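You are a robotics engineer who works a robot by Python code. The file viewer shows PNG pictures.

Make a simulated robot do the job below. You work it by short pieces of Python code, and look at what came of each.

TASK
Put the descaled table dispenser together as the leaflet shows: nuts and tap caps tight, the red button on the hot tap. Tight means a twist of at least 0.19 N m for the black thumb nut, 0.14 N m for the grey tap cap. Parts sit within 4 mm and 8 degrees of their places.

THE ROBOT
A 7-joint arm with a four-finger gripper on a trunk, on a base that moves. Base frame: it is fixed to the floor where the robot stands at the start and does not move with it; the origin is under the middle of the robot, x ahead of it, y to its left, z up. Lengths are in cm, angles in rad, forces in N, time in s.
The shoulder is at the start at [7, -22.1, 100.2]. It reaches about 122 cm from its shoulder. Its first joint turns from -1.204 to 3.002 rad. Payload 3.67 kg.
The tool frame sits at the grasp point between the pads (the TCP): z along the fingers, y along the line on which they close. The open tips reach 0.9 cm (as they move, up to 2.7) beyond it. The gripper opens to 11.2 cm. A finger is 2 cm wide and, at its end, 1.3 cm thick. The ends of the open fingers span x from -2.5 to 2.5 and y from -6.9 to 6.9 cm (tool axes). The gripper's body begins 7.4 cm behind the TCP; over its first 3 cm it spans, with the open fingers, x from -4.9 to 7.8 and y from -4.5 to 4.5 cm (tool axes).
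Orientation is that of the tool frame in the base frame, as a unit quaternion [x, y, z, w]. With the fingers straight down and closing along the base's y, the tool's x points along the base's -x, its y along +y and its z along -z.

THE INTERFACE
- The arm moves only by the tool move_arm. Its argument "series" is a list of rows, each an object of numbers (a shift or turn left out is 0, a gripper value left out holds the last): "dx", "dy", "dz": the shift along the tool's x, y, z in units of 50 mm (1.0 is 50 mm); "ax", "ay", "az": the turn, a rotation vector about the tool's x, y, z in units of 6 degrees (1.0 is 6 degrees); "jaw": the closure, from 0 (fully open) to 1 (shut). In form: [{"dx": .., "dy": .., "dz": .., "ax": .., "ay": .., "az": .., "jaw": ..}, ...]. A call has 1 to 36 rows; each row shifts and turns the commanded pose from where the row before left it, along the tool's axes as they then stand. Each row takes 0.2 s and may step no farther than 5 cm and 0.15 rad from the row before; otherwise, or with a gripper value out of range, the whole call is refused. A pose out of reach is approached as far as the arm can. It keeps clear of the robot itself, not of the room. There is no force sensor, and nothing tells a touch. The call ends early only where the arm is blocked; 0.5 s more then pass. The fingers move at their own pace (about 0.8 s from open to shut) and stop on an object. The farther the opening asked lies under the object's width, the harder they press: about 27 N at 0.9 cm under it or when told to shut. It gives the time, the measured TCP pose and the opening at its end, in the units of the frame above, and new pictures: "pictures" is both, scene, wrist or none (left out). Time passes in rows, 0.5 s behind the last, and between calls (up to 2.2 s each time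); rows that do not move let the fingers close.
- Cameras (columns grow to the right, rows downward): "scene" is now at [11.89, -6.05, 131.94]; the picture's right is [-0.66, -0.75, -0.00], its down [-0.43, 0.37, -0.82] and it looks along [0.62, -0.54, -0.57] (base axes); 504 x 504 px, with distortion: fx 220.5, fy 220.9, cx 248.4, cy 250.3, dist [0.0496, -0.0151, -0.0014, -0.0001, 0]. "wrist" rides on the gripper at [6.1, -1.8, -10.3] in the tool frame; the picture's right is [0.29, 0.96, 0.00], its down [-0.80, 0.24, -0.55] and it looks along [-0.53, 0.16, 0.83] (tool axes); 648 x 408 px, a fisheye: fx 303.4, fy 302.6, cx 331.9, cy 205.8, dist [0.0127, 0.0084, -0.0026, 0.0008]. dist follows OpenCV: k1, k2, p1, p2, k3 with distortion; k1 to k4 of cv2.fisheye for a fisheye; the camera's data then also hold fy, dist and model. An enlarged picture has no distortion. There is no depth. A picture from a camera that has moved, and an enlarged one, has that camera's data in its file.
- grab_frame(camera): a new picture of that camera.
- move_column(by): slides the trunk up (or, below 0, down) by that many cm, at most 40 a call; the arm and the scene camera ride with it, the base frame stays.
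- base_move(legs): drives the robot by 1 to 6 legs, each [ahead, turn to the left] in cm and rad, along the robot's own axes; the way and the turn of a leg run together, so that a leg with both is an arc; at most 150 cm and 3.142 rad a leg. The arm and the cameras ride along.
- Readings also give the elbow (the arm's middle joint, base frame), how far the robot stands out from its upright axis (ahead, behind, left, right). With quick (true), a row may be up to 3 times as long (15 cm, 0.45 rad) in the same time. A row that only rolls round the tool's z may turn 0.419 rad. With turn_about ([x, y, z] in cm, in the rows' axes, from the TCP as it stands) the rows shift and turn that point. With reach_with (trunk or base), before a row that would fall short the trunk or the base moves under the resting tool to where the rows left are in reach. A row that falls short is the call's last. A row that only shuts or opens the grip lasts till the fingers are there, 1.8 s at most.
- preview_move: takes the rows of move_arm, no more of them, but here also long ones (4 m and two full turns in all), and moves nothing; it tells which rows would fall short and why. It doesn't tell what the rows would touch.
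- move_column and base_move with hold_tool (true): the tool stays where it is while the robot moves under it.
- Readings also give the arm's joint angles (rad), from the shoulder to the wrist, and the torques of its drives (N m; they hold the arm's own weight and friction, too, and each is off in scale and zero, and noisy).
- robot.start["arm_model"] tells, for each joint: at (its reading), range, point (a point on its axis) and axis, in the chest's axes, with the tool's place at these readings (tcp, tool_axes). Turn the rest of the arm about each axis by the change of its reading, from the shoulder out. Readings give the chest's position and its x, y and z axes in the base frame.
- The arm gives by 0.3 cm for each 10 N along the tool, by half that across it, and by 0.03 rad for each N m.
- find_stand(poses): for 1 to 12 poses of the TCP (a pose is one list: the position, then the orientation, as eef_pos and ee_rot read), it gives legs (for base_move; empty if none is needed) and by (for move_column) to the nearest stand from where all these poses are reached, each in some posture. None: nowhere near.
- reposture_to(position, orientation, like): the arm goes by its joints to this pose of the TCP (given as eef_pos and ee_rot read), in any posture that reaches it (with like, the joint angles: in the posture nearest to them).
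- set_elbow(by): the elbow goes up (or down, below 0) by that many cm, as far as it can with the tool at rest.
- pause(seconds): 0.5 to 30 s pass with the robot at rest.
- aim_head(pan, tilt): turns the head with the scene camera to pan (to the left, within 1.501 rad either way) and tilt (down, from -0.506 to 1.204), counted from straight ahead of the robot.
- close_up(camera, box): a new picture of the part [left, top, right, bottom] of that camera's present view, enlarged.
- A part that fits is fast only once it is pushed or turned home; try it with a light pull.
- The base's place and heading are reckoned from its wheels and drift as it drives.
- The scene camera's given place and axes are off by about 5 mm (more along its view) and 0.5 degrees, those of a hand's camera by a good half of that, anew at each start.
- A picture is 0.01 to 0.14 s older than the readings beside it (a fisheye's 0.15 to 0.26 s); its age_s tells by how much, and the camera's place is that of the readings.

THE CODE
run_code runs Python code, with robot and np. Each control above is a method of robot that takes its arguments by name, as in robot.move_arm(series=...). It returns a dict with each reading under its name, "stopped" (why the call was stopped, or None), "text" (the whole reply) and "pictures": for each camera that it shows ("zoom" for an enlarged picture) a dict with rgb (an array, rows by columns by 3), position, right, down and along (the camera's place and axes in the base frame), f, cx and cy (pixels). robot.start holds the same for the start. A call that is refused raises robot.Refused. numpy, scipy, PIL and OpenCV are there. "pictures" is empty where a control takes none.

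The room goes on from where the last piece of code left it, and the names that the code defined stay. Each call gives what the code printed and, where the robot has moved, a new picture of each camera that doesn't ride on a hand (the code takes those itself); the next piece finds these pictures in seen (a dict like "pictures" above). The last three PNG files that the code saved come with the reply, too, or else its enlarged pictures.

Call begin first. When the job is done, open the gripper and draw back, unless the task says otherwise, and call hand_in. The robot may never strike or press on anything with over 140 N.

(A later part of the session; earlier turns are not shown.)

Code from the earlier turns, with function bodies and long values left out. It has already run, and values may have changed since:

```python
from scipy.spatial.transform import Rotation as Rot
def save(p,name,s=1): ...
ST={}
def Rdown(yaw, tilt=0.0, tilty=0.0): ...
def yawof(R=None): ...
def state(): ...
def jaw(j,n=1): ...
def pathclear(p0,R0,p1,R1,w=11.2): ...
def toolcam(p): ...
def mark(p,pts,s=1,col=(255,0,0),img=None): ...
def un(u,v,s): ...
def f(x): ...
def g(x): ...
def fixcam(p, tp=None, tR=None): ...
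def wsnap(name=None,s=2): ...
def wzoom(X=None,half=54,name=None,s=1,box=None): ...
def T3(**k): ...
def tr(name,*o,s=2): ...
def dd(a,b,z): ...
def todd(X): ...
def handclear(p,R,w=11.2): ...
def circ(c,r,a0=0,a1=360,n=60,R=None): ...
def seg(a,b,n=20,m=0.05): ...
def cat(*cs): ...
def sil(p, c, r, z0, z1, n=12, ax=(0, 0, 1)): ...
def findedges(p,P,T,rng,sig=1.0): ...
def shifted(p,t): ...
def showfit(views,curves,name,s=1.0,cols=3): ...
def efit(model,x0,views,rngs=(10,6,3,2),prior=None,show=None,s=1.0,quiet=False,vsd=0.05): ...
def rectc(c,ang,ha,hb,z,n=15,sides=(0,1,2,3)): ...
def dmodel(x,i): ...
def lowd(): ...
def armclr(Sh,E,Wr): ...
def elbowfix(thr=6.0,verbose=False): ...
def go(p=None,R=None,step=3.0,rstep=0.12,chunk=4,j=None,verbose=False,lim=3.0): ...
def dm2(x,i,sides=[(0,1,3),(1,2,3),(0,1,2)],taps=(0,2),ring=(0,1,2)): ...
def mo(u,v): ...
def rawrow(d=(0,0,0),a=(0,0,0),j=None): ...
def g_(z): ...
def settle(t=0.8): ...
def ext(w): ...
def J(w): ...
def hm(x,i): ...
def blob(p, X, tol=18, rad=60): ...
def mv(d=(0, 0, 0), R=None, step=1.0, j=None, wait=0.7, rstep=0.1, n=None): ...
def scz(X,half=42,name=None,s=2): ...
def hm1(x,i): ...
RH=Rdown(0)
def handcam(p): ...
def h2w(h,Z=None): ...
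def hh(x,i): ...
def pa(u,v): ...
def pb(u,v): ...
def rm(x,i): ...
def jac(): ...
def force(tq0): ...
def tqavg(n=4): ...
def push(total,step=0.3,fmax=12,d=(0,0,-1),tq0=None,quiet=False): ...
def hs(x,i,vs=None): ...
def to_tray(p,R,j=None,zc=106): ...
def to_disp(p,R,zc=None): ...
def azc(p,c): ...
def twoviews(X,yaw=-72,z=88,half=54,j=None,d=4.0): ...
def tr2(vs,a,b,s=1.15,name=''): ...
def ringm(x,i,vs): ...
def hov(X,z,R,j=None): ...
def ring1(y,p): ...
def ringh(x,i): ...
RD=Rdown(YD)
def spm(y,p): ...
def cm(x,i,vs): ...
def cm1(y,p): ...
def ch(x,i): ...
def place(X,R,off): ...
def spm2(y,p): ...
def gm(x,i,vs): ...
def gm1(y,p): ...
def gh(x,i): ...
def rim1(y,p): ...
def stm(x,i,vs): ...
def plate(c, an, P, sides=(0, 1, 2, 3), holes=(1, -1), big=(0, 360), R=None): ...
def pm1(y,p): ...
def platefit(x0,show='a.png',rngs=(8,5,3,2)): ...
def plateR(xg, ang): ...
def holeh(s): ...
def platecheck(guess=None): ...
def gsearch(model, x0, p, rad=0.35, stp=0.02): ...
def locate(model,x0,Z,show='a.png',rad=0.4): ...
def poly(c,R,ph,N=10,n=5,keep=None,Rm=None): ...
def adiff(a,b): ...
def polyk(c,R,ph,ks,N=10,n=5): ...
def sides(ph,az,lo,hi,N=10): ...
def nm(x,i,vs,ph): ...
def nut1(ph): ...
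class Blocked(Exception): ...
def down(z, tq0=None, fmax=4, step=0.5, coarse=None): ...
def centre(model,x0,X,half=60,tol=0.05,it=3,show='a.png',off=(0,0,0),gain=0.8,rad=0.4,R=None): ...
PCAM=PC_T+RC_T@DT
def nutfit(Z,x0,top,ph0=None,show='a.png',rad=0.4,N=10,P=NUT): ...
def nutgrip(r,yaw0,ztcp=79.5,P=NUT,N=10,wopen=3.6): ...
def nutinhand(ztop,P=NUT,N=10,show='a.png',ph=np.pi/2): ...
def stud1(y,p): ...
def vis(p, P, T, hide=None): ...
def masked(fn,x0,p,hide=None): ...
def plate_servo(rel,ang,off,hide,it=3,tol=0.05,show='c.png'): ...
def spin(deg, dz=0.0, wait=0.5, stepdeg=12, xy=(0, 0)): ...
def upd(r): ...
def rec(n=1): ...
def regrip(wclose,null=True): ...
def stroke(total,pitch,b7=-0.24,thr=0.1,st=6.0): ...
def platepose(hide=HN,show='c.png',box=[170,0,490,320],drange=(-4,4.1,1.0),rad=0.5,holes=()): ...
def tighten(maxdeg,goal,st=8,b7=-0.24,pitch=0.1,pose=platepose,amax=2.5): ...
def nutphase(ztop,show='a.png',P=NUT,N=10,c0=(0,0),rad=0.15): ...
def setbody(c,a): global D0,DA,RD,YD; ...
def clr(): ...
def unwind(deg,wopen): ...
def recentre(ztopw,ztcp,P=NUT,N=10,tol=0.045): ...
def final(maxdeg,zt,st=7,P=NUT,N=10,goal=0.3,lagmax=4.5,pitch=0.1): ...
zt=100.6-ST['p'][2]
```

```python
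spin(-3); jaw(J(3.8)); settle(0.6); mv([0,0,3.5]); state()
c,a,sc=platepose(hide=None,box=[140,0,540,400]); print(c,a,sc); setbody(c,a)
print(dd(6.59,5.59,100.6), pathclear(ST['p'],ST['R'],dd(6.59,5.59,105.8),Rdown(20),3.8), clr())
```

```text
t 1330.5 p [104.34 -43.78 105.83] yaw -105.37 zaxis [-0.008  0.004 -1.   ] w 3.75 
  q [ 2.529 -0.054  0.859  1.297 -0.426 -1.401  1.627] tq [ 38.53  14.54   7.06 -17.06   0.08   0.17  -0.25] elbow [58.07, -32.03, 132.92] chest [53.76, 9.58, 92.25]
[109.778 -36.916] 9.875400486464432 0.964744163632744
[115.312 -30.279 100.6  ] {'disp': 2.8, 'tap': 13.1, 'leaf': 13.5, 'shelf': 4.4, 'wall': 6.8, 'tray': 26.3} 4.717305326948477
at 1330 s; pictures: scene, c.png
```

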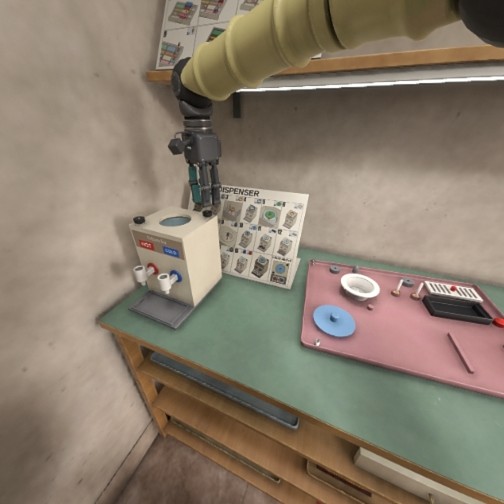

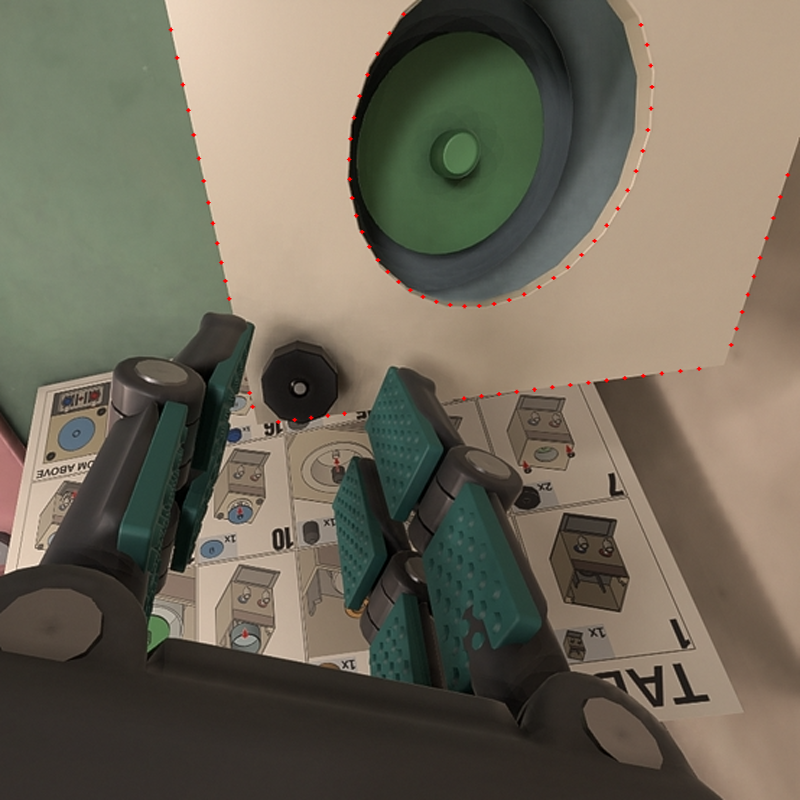

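```python
go(dd(0,3,106),Rdown(-60)); go(dd(6.59,5.59,105.0),Rdown(20)); settle(); state()
W=wsnap(); Z=wzoom(dd(6.59,5.59,100.6),60); r=nutfit(Z,dd(6.59,5.59,0)[:2],100.6); print(r,ST['sc'],Z['TP'])
mv(np.r_[0.9*(r[:2]-Z['TP'][:2]),0]); down(102.4,step=0.5); recentre(100.6,102.35); state()
```

```text
t 1337.2 p [115.39 -30.48 105.14] yaw 19.92 zaxis [-0.     0.002 -1.   ] w 3.75 
  q [ 2.264 -0.173  1.349  1.134 -0.813 -1.588 -0.18 ] tq [ 40.57  18.13  12.23 -13.26   0.08   0.18  -0.23] elbow [67.68, -35.85, 123.79] chest [53.74, 9.68, 92.1]
[115.334 -30.465   0.383] 0.9724074545963267 [115.435 -30.389 105.027]
  nut in hand [ 0.099 -0.051] lag -16.0 sc 0.86 z 102.42
  nut in hand [-0.037 -0.146] lag -0.0 sc 0.67 z 102.21
  nut in hand [-0.104  0.137] lag 0.0 sc 0.73 z 102.31
t 1347.1 p [115.31 -30.49 102.31] yaw 4.01 zaxis [-0.002  0.002 -1.   ] w 3.79 
  q [ 2.272 -0.171  1.295  1.175 -0.782 -1.529  0.091] tq [ 40.51  18.15  12.02 -13.74   0.12   0.15  -0.25] elbow [67.55, -35.42, 124.09] chest [53.74, 9.68, 92.07]
at 1347 s; pictures: scene, a.png
```

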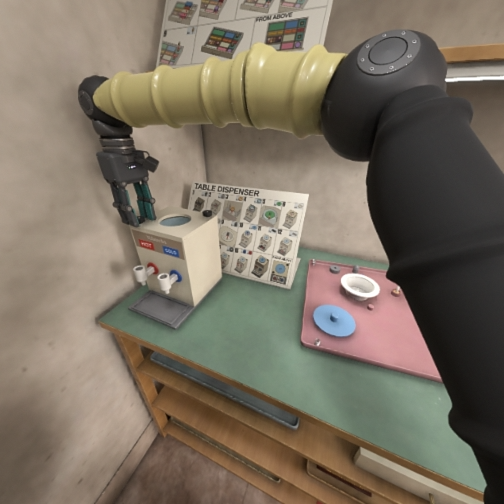

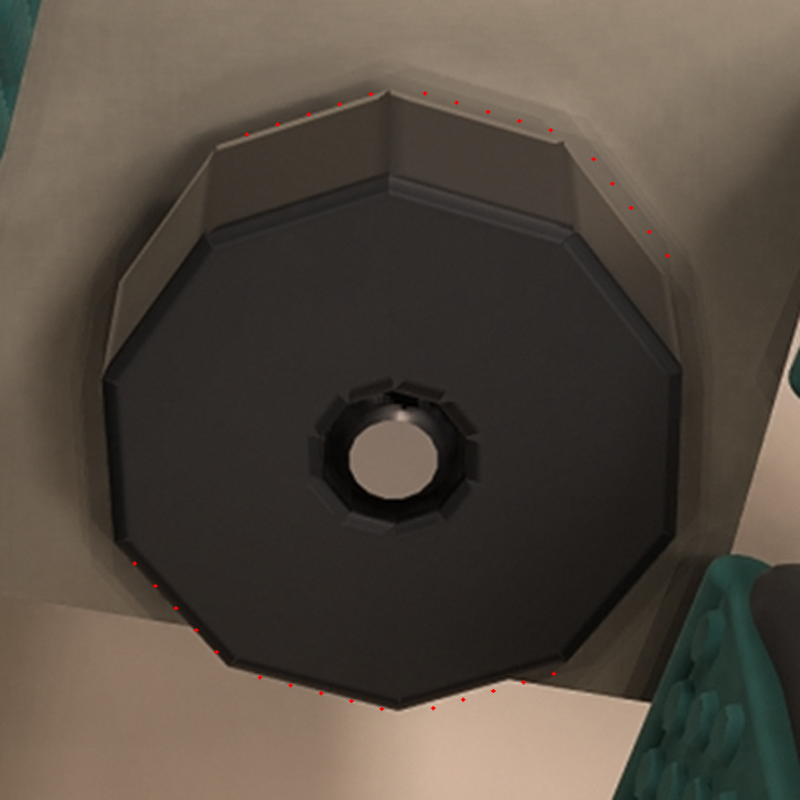

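```python
regrip(2.8); zt=100.6-ST['p'][2]; print(nutphase(zt))
for k in range(9):
    spin(5,0,wait=0); d0=ST['tq'][6]+0.24; d=[round(upd(robot.pause(seconds=0.5))['joint torques'][6]+0.24,2) for k in range(2)]; o=nutphase(zt,rad=0.1)
    print('yaw %.1f'%yawof(),'t7 %.2f'%d0,d,'w',ST['w'],'lag %.1f part %.1f'%(o[1],o[2]),o[0],'%.2f'%o[3])
    if min(d)>0.45: break
print(platepose(hide=(1.6,-3.2,-1.7),box=[140,0,540,400],drange=(-8,4.1,1.0),rad=0.6))
```

```text
grip w 2.41 F [ 0.7 -2.3 -0.7] t7 base -0.25 now -0.23
  eased F [ 0.5 -2.2 -0.7]
(array([-0.081, -0.083]), np.float64(0.1769433429344076), np.float64(4.1729693853799095), np.float64(0.6386345388223358))
yaw -0.3 t7 0.28 [0.33, 0.31] w 2.41 lag -0.3 part 35.4 [-0.09  -0.033] 0.55
yaw -5.5 t7 0.37 [0.34, 0.39] w 2.45 lag 9.1 part 3.6 [-0.064 -0.029] 0.57
yaw -10.7 t7 0.08 [0.07, 0.02] w 2.45 lag 14.8 part 4.0 [-0.06  -0.012] 0.57
yaw -15.6 t7 0.35 [0.33, 0.28] w 2.4 lag -17.2 part 3.2 [-0.068 -0.021] 0.55
yaw -20.4 t7 0.84 [0.43, 0.33] w 2.42 lag -11.5 part 4.1 [-0.052  0.005] 0.59
yaw -26.1 t7 -0.21 [0.06, 0.0] w 2.42 lag -6.3 part 3.6 [-0.054  0.051] 0.57
yaw -30.9 t7 0.19 [0.2, 0.14] w 2.33 lag -1.7 part 3.3 [-0.064 -0.05 ] 0.55
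yaw -35.4 t7 0.24 [0.32, 0.29] w 2.39 lag 1.6 part 2.2 [-0.092 -0.124] 0.60
yaw -40.3 t7 0.43 [0.45, 0.31] w 2.44 lag 7.7 part 3.3 [-0.039 -0.047] 0.64
(array([109.829, -36.972]), np.float64(11.02827170127669), np.float64(0.9237996948150249))
at 1368 s; pictures: scene, a.png, c.png
```

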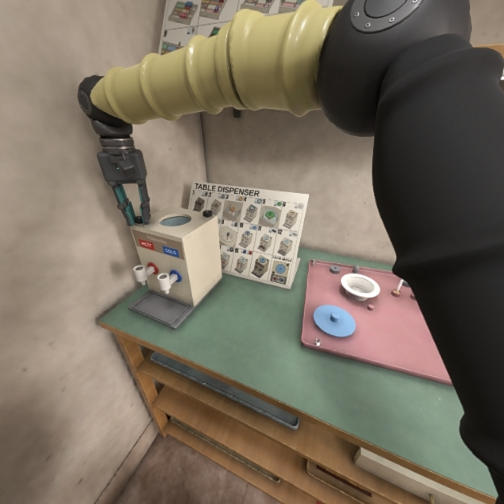

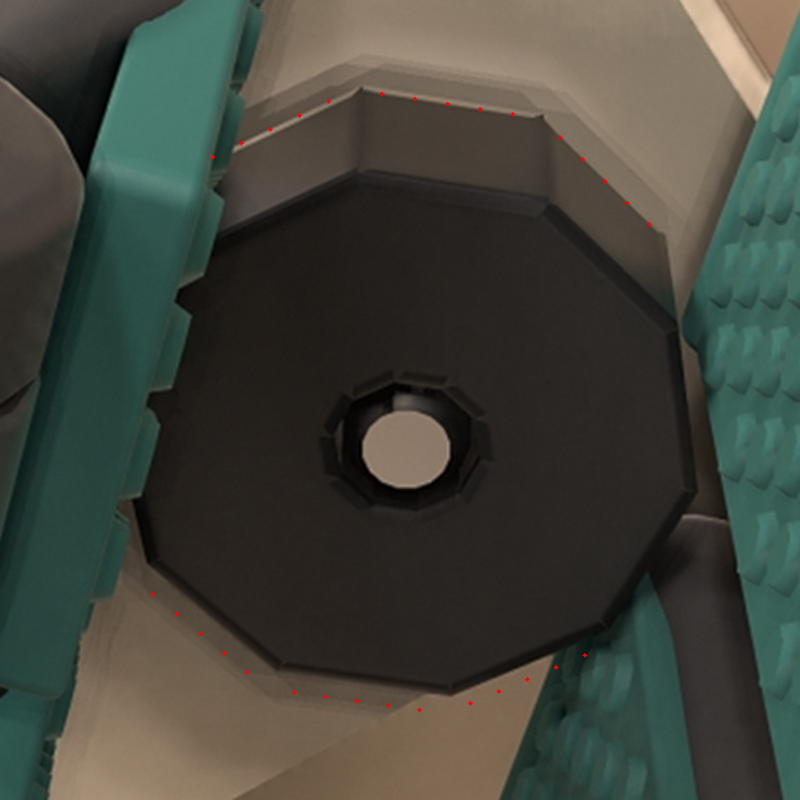

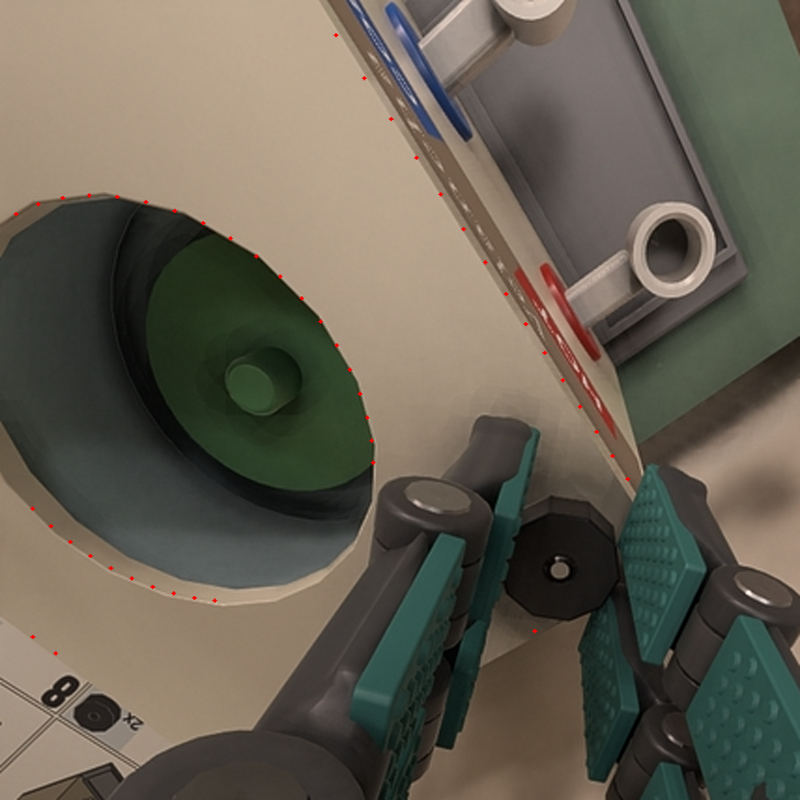

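```python
spin(-4); jaw(J(3.8)); settle(0.6); mv([0,0,4]); go(dd(0,2,108),Rdown(-60)); settle()
c,a,sc=platepose(hide=None,box=[140,0,540,400]); print(c,a,sc); setbody(c,a)
FX=np.array([64.5,-64.2,79.5])
to_tray(np.array([64.5,-64.2,94]),Rdown(-72),j=0)
vs=twoviews(FX,z=90,half=110,d=5)
save(np.hstack([v['rgb'] for v in vs]),'b.png',1.15); state()
```

```text
[109.881 -36.978] 9.604221634048175 0.8735717517193846
t 1386.3 p [ 62.65 -60.81  90.09] yaw -71.93 zaxis [ 0.001  0.002 -1.   ] w 11.21 
  q [ 2.33   0.915  1.018  1.948 -1.133 -1.494  1.077] tq [ 33.52 -15.97  16.85  -9.15   0.11   0.15  -0.26] elbow [16.15, -49.07, 114.19] chest [53.72, 9.66, 92.25]
at 1386 s; pictures: scene, c.png, b.png
```

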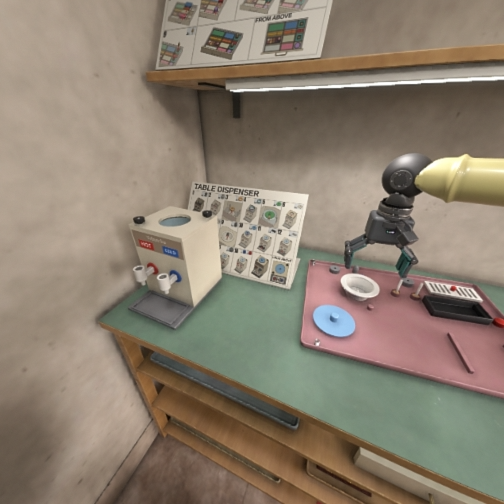

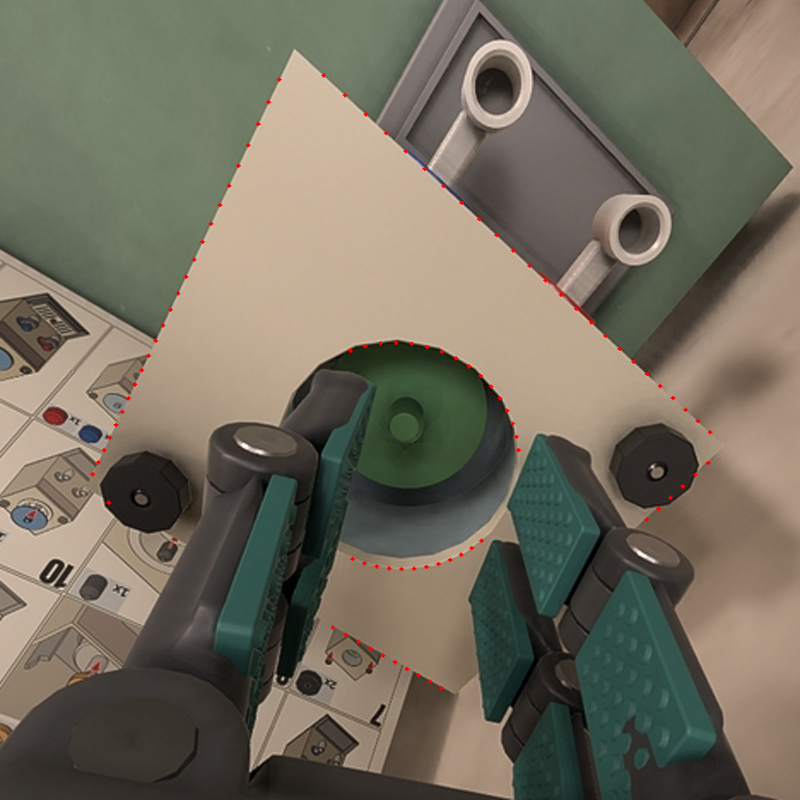

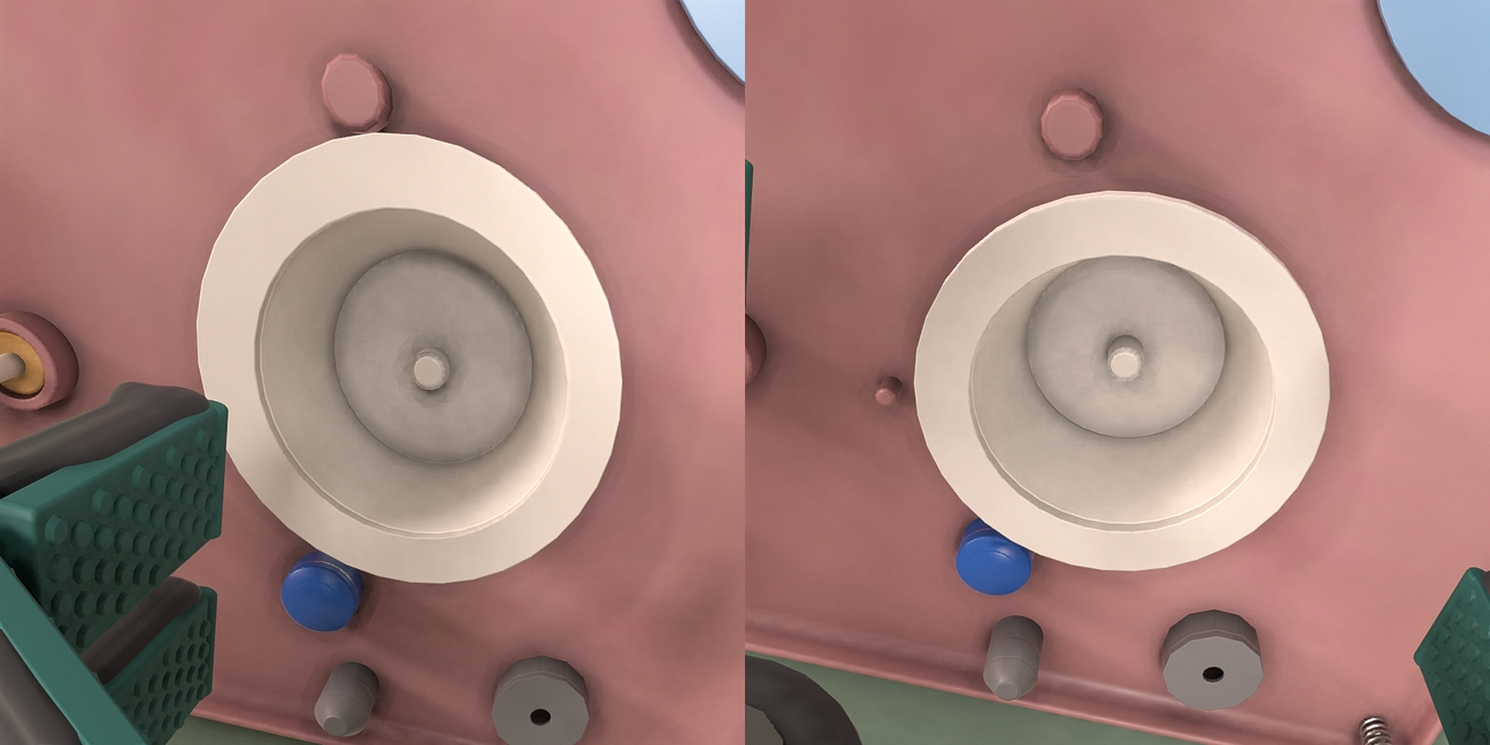

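```python
pin=tr2(vs,(428,371),(1126,365),name='pin top')
pr=tr2(vs,(336,727),(1008,690),name='probe tip')
cA=tr2(vs,(541,716),(1214,673),name='capA hole')
bb=tr2(vs,(321,595),(994,563),name='blue button')
pg=tr2(vs,(353,90),(1071,124),name='peg')
def fm(y,i):
    return cat(circ([y[0],y[1],y[2]],y[3],n=80),circ([y[0],y[1],y[2]],y[4],n=60),circ([y[0],y[1],y[5]],y[6],n=40))
yF=efit(fm,[pin[0],pin[1],80,5.3,3.8,76.7,2.9],vs,(20,12,6,3,2),show='a.png')
Zs=scz(FX,22,'c.png',2)
```

```text
pin top [ 64.32  -64.041  77.955] [0.034 0.034]
probe tip [ 67.343 -75.261  79.213] [0.049 0.049]
capA hole [ 73.159 -71.701  77.949] [0.029 0.029]
blue button [ 64.798 -72.03   77.739] [0.019 0.019]
peg [ 59.868 -59.823  77.504] [0.021 0.021]
fit [ 64.317 -64.085  80.302   5.132   3.802  76.761   2.796] n 346 med|r| 0.27 inl 0.87 vshift 0.019
at 1386 s; pictures: a.png, c.png
```

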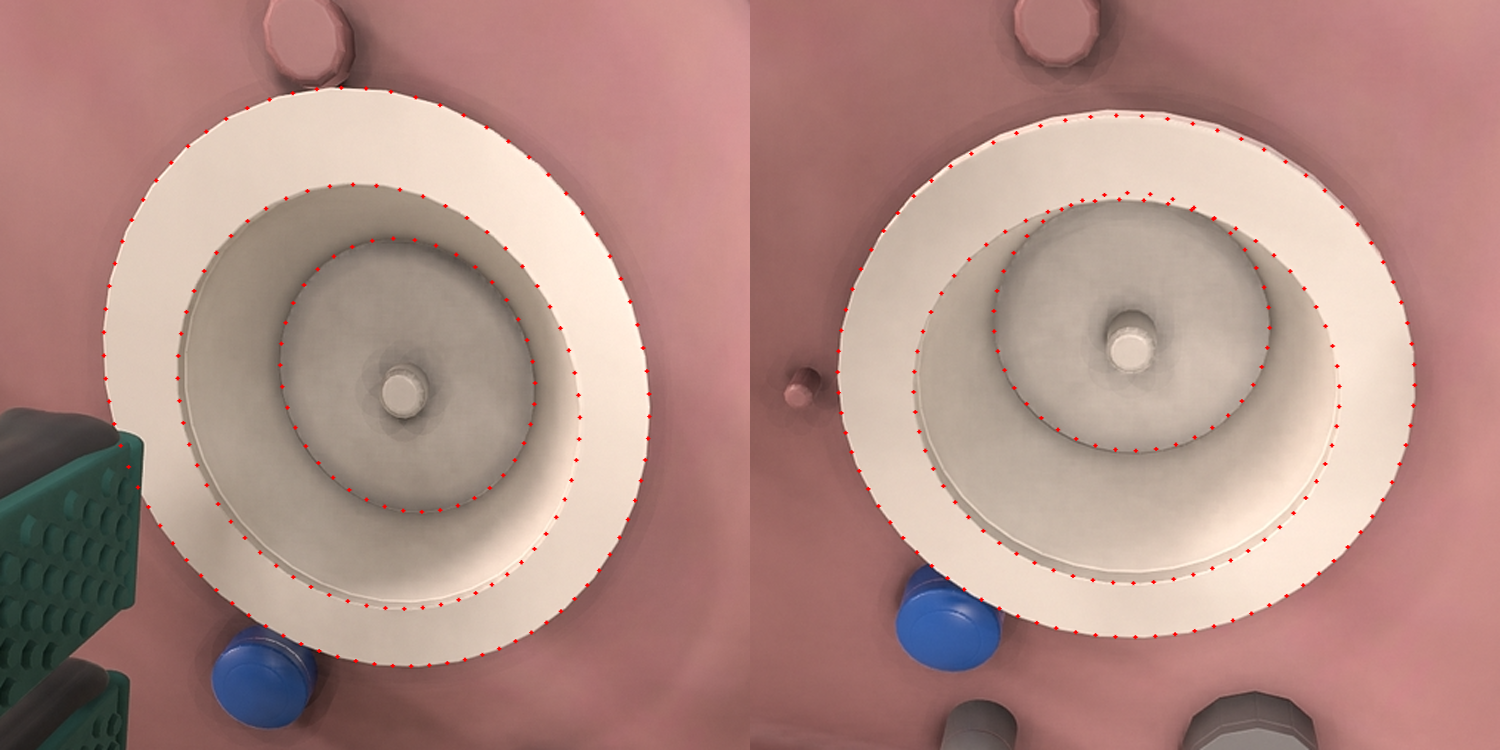

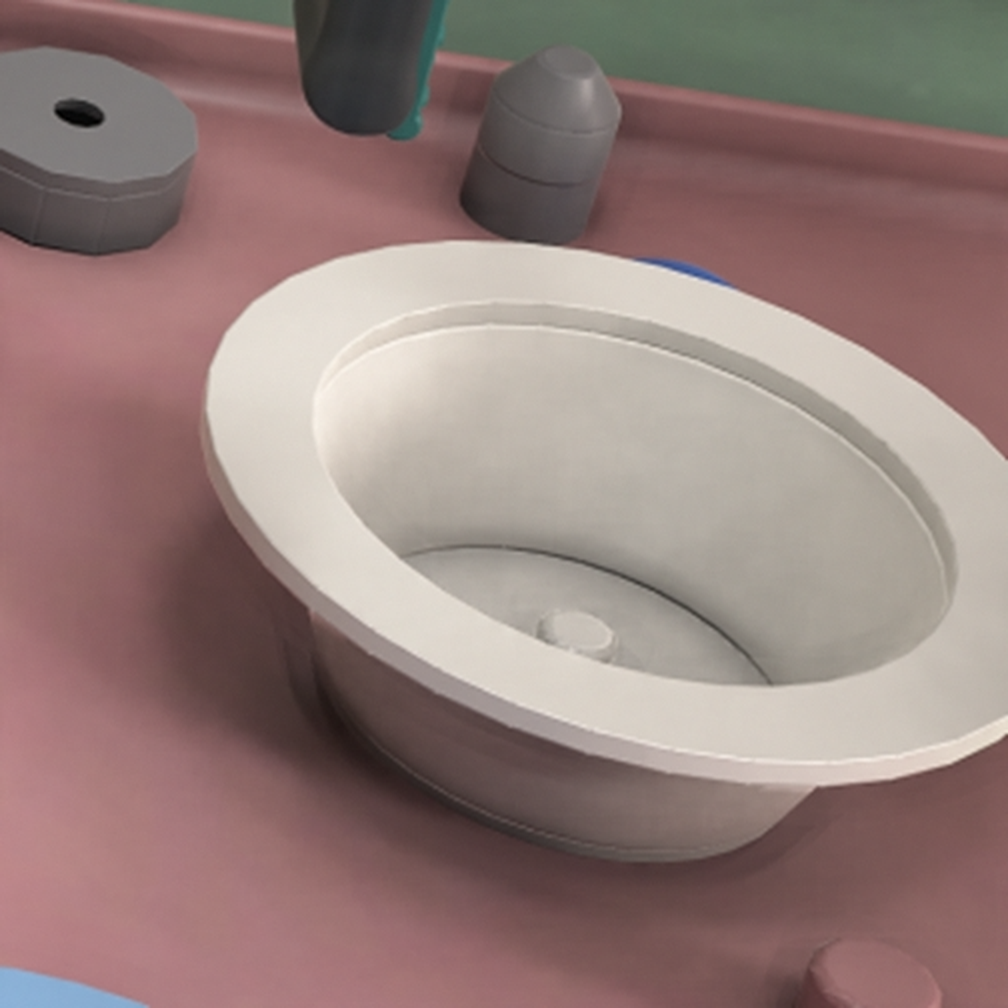

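```python
go(np.r_[yF[:2],86],Rdown(-80)); jaw(J(10.2)); settle(0.8); W=wsnap('a.png',2); print(ST['w'],W['w'])
Z1=wzoom(h2w([-2.0,5.1,-1.0]),50); Z2=wzoom(h2w([-2.0,-5.1,-1.0]),50)
ims=[]
for Z,s in((Z1,1),(Z2,-1)):
    P=np.array([h2w([x,s*5.1,z],Z) for x in(-2.47,-0.48,0.48) for z in(-1.0,-1.5)])
    ims.append(mark(Z,P,1.15))
save(np.hstack(ims),'b.png'); print(RH,RH@PCAM)
```

```text
10.23 10.23
[[-1.  0.  0.]
 [ 0.  1.  0.]
 [ 0.  0. -1.]] [-6.358 -1.723 10.459]
at 1389 s; pictures: scene, a.png, b.png
```

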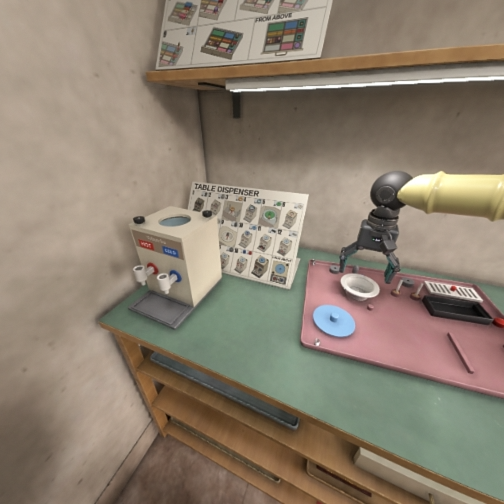

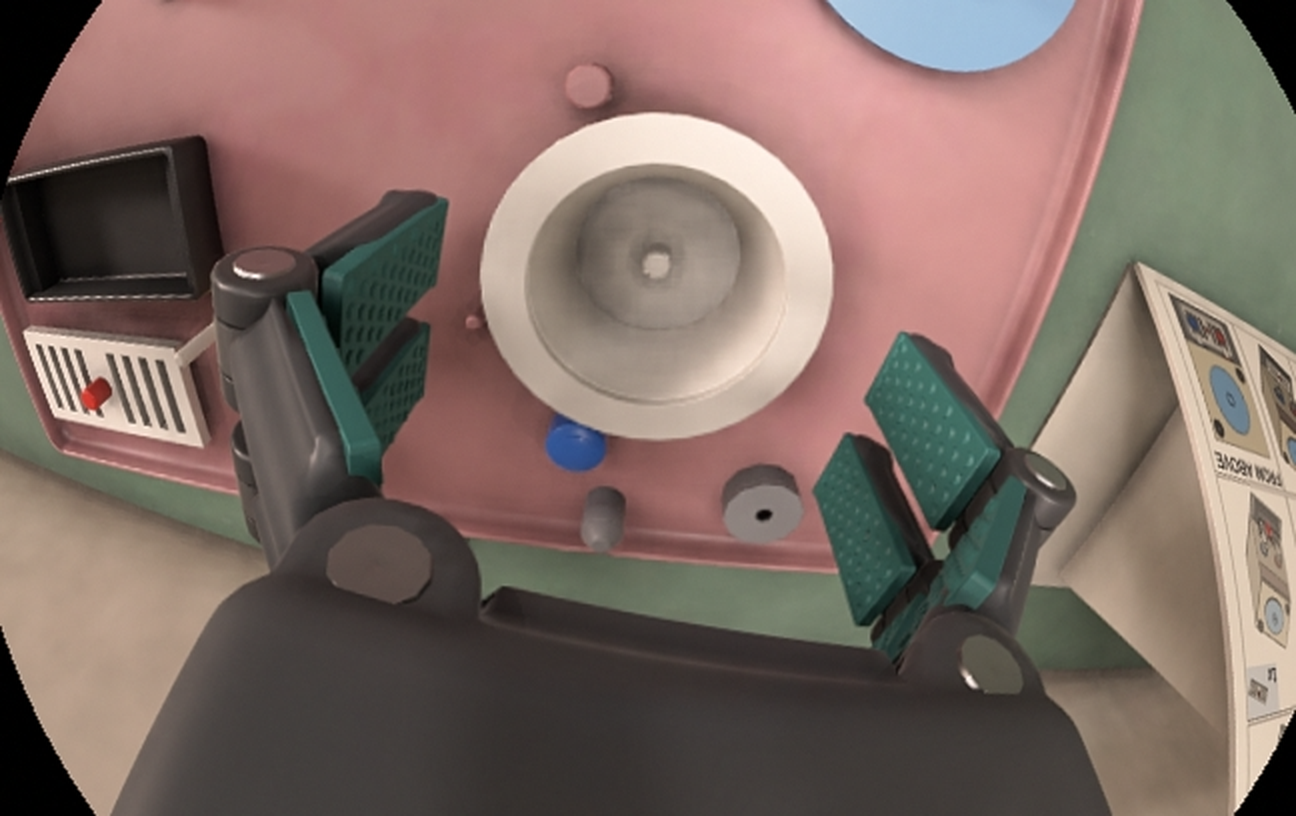

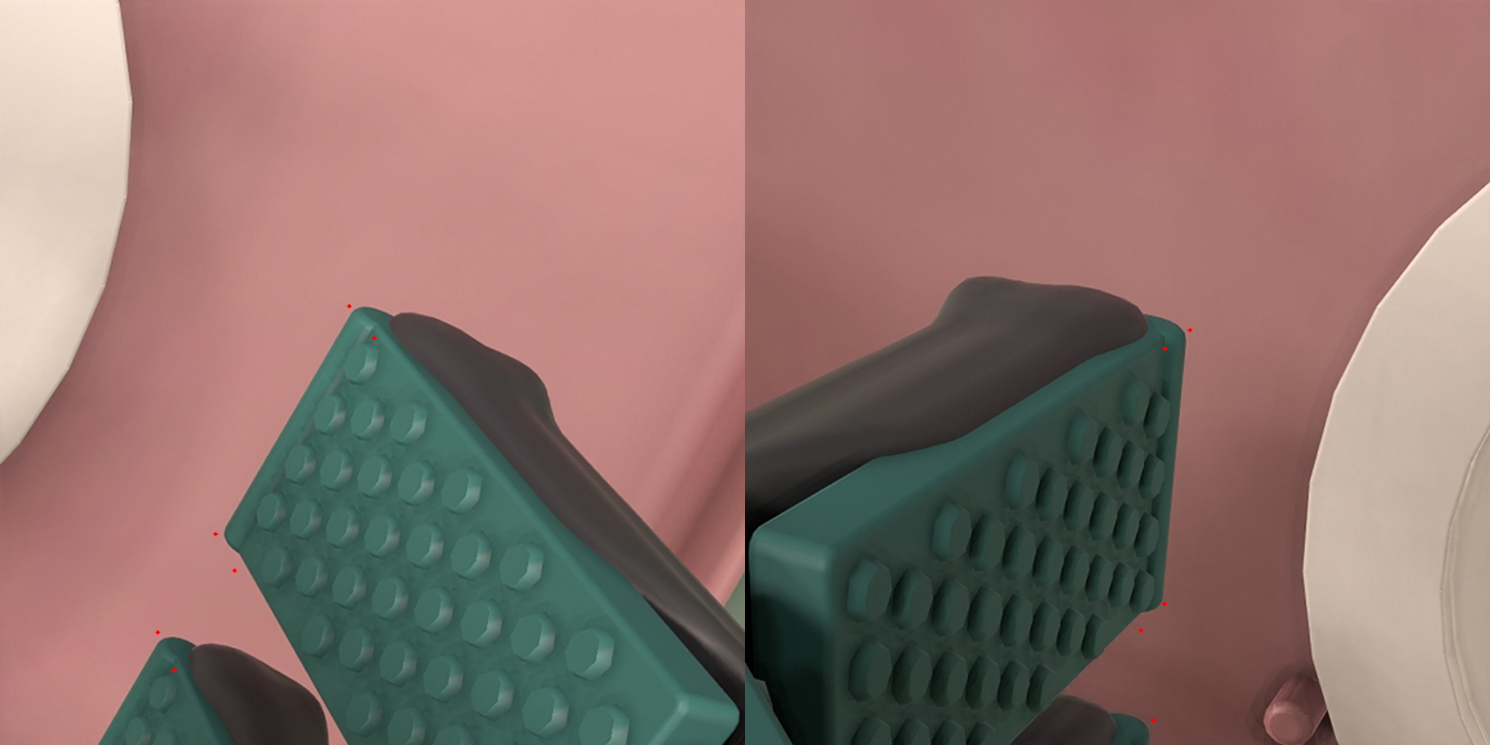

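```python
jaw(0); mv([0,0,-3.2])
def fmod(y,Z,top=80.3):
    P,T=cat(circ([y[0],y[1],top],5.132,n=80),circ([y[0],y[1],top],3.802,n=60)); ok=vis(Z,P,T); return P[ok],T[ok]
x=centre(fmod,yF[:2],np.r_[yF[:2],80.3],half=140,tol=0.07,it=2)
tq0=down(81.08,step=0.5)
x=centre(fmod,x,np.r_[yF[:2],80.3],half=150,tol=0.1,it=1)
jaw(J(10.3)); jaw(J(9.3)); settle(0.8); W=wsnap('b.png',2); print(ST['w'],force(tq0),W['TP'])
```

```text
at [ 64.259 -64.102] score 0.95 err [ 0.015 -0.201] TP [ 64.244 -63.901  82.617] tilt [-1.9 -0.5]
   at [ 64.376 -64.129] score 0.97 err [ 0.022 -0.054] TP [ 64.354 -64.075  82.692] tilt [-2.   0.4]
   at [ 64.265 -64.066] score 0.85 err [ 0.073 -0.037] TP [ 64.193 -64.029  81.02 ] tilt [-2.7 -0.5]
10.27 [-0.139  0.133  0.174 -0.045 -0.068  0.048] [ 64.21  -64.055  81.108]
at 1399 s; pictures: scene, a.png, b.png
```

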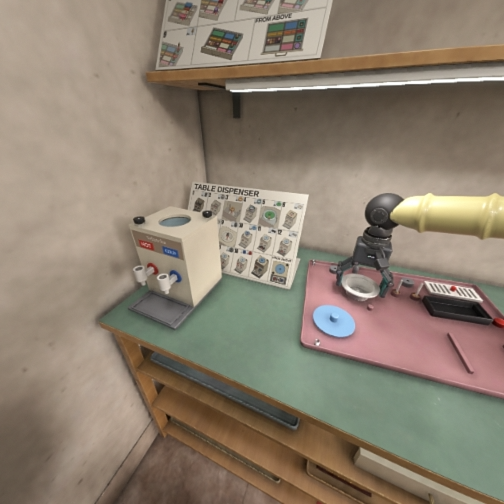

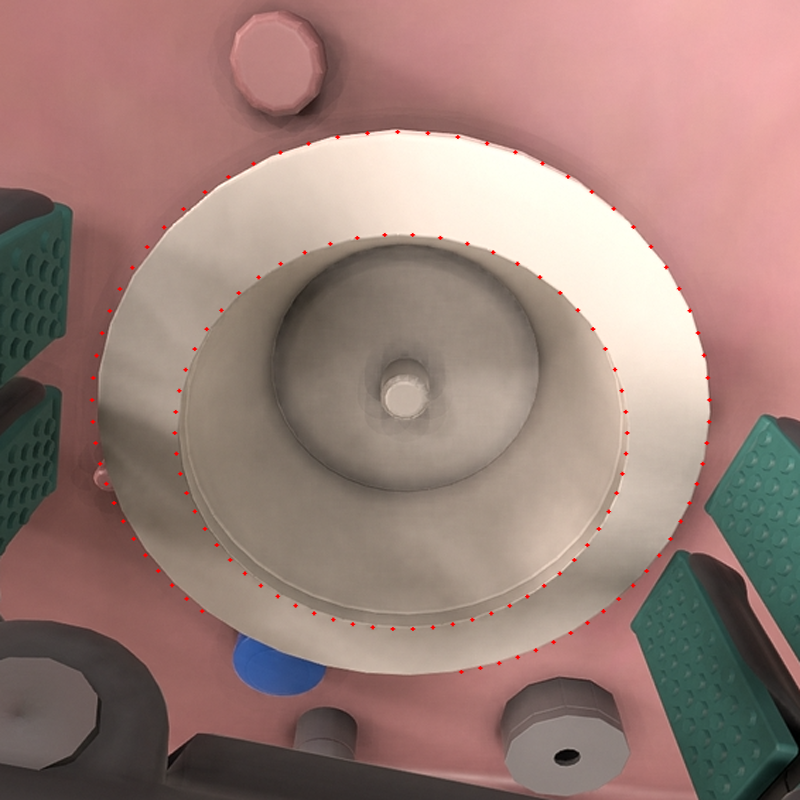

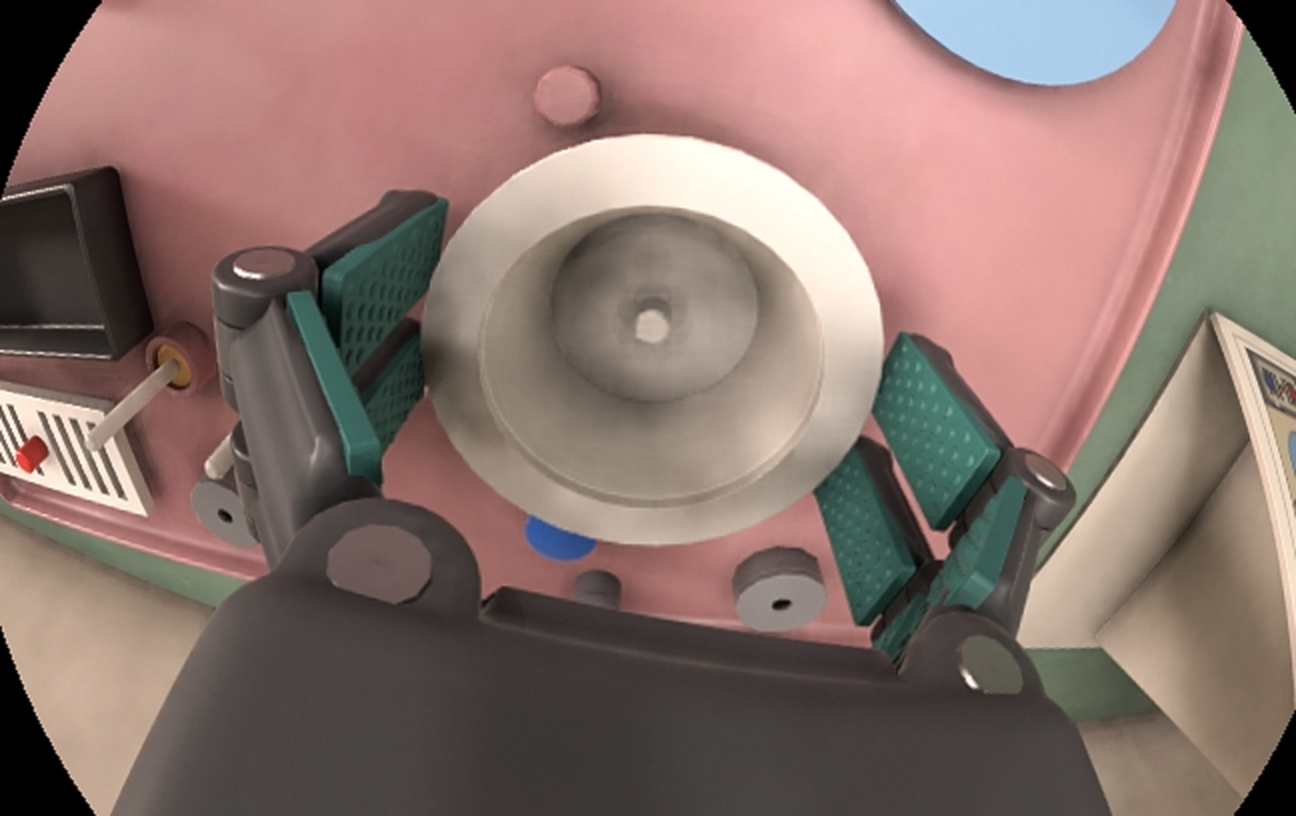

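```python
mv([0,0,0.6],step=0.3); print(ST['w'],force(tq0)[:3]); 
def finhand(z0=-0.8,show='a.png'):
    W=wsnap(); Z=wzoom(h2w([0,0,z0]),150); Hc=handcam(Z)
    def m(y,i):
        R=Rot.from_rotvec([y[3]/10,y[4]/10,0]).as_matrix()
        A,T=cat(circ([0,0,0],5.132,n=80),circ([0,0,0],3.802,n=60),circ([0,0,-3.54],2.796,n=40),circ([0,0,-2.35],0.42,n=12))
        return A@R.T+y[:3],T@R.T
    return efit(m,[0,0,z0,0,0],[Hc],(10,6,3,2),show=show)
finhand(); mv([0,0,2.5],step=0.6); yh=finhand(); print(ST['w'])
```

```text
10.27 [-0.354  0.08  -0.113]
fit [ 0.073 -0.028 -0.841  0.049 -0.053] n 185 med|r| 0.38 inl 0.84 
fit [ 0.072 -0.03  -0.842  0.061 -0.054] n 189 med|r| 0.38 inl 0.84 
10.27
at 1402 s; pictures: scene, a.png
```

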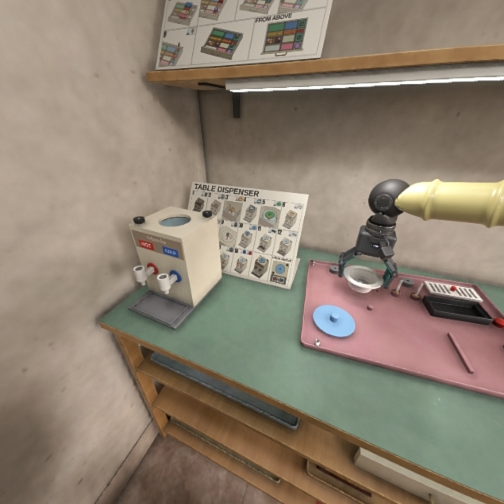

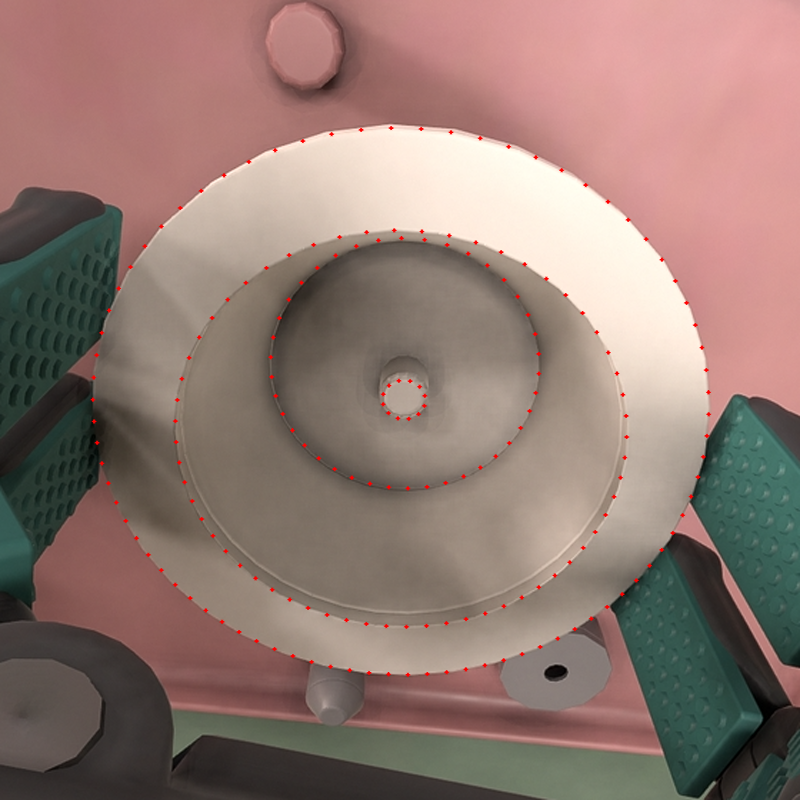

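```python
go([*ST['p'][:2],92],step=2); to_disp(dd(0,0,107.0),RD,zc=107.5); settle(); yh=finhand(show=None)
W=wsnap('b.png',2)
print(platepose(hide=(5.4,-4.9,-0.7),box=[120,0,560,400]))
```

```text
fit [ 0.081 -0.028 -0.843  0.102 -0.081] n 185 med|r| 0.51 inl 0.75 
(array([109.781, -37.014]), np.float64(9.564921027929305), np.float64(0.9490156692022157))
at 1411 s; pictures: scene, b.png, c.png
```

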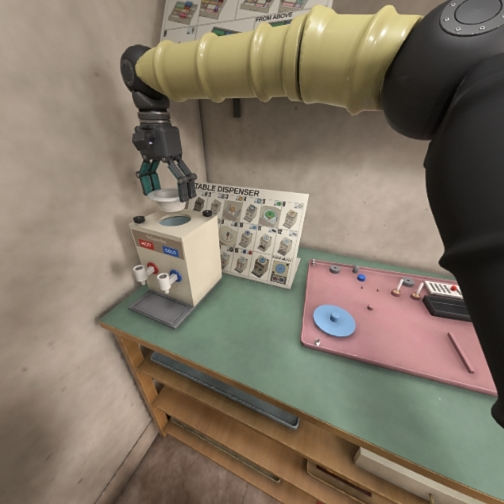

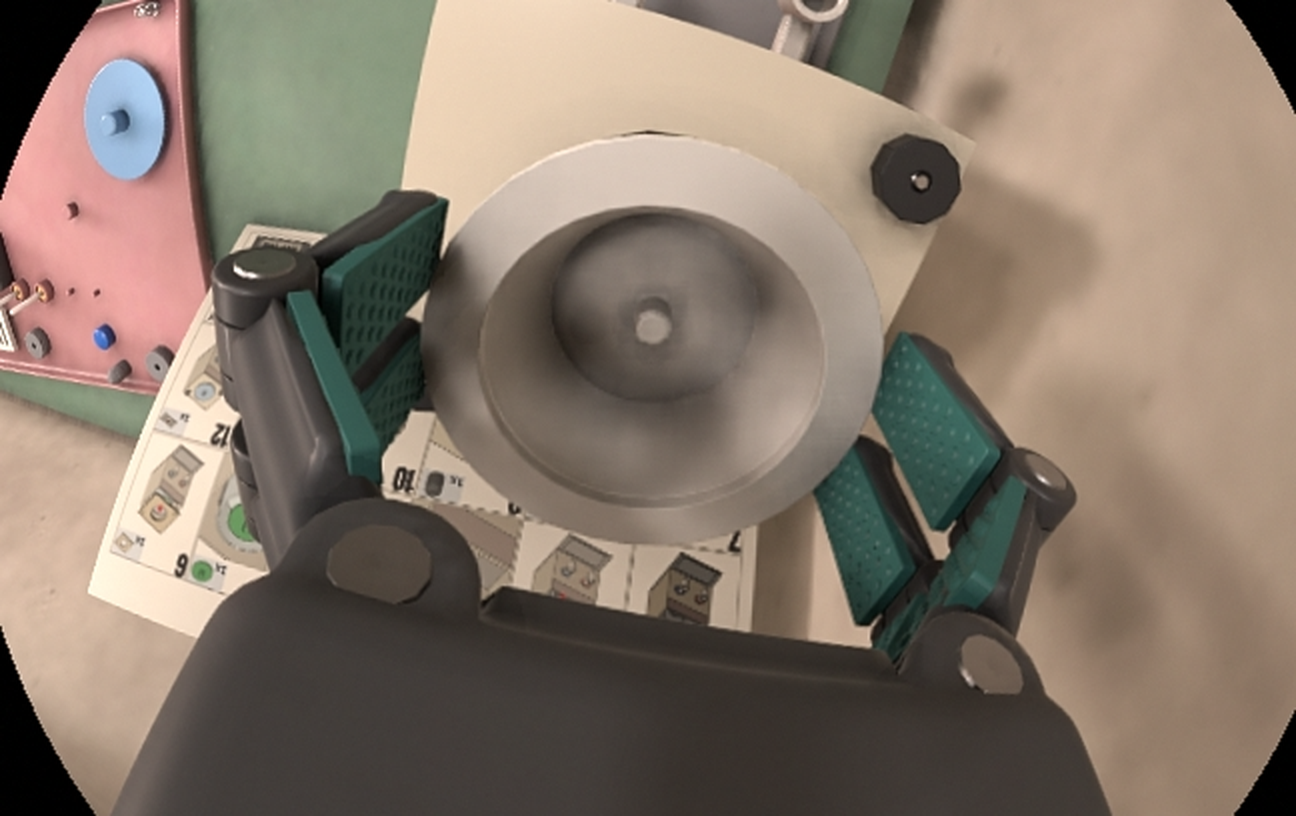

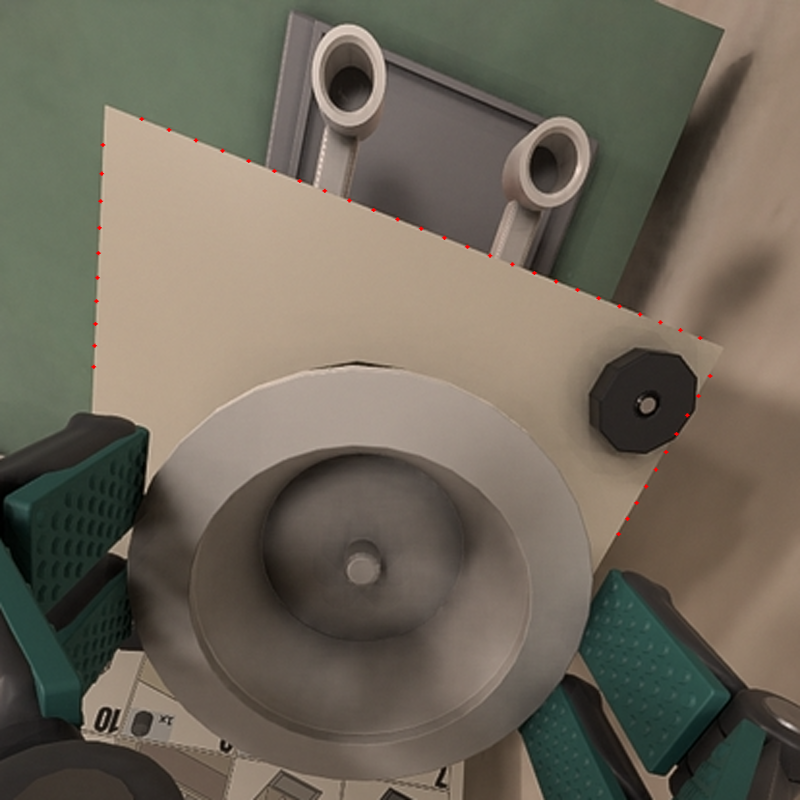

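```python
HF=(5.4,-4.9,-0.7); off=(yh[0],yh[1],-1.2)
def alignF(tol=0.05,it=2):
    for k in range(it+1):
        c,a,sc=platepose(hide=HF,box=[120,0,560,400],drange=(-1,1.1,1.0),rad=0.3); Z=ST['Z']; e=c-h2w(off,Z)[:2]; print('plate',c,'%.2f %.2f'%(a,sc),'err',e,'z',Z['TP'][2])
        if np.linalg.norm(e)<tol or k==it: break
        mv(np.r_[0.8*e,0])
alignF(0.1,1); down(102.0,step=0.7); alignF(0.05); tq0=down(100.95,step=0.25,fmax=3); alignF(0.08,0)
push(0.6,0.15,fmax=3,tq0=tq0); yh2=finhand()
```

```text
plate [109.782 -37.014] 9.57 0.95 err [-0.152  0.059] z 106.95541590026158
plate [109.854 -36.914] 9.56 0.96 err [-0.099  0.005] z 106.99443047578151
plate [109.864 -36.961] 9.59 0.84 err [-0.032  0.069] z 101.9681299946183
plate [109.919 -36.887] 9.55 0.84 err [0.013 0.011] z 101.97066734201817
plate [109.836 -37.089] 9.56 0.84 err [-0.039  0.047] z 100.98574347623028
  cmd 0.15 went 0.08 p [110.   -37.01 100.91] F [-0.1 -0.2  0.5] M [ 0.04 -0.01  0.  ] w 10.27
  cmd 0.30 went 0.21 p [109.92 -36.96 100.78] F [-0.6 -0.1 -0.1] M [-0.03 -0.06 -0.01] w 10.27
  cmd 0.45 went 0.22 p [109.9  -36.97 100.77] F [-0.4  0.  -1.9] M [0.09 0.23 0.07] w 10.27
  cmd 0.60 went 0.22 p [109.89 -36.97 100.77] F [ 0.3 -0.3 -6.3] M [-0.09 -0.21 -0.05] w 10.27
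fit [ 0.079 -0.03  -0.844  0.049 -0.048] n 185 med|r| 0.37 inl 0.81
at 1428 s; pictures: scene, c.png, a.png
```

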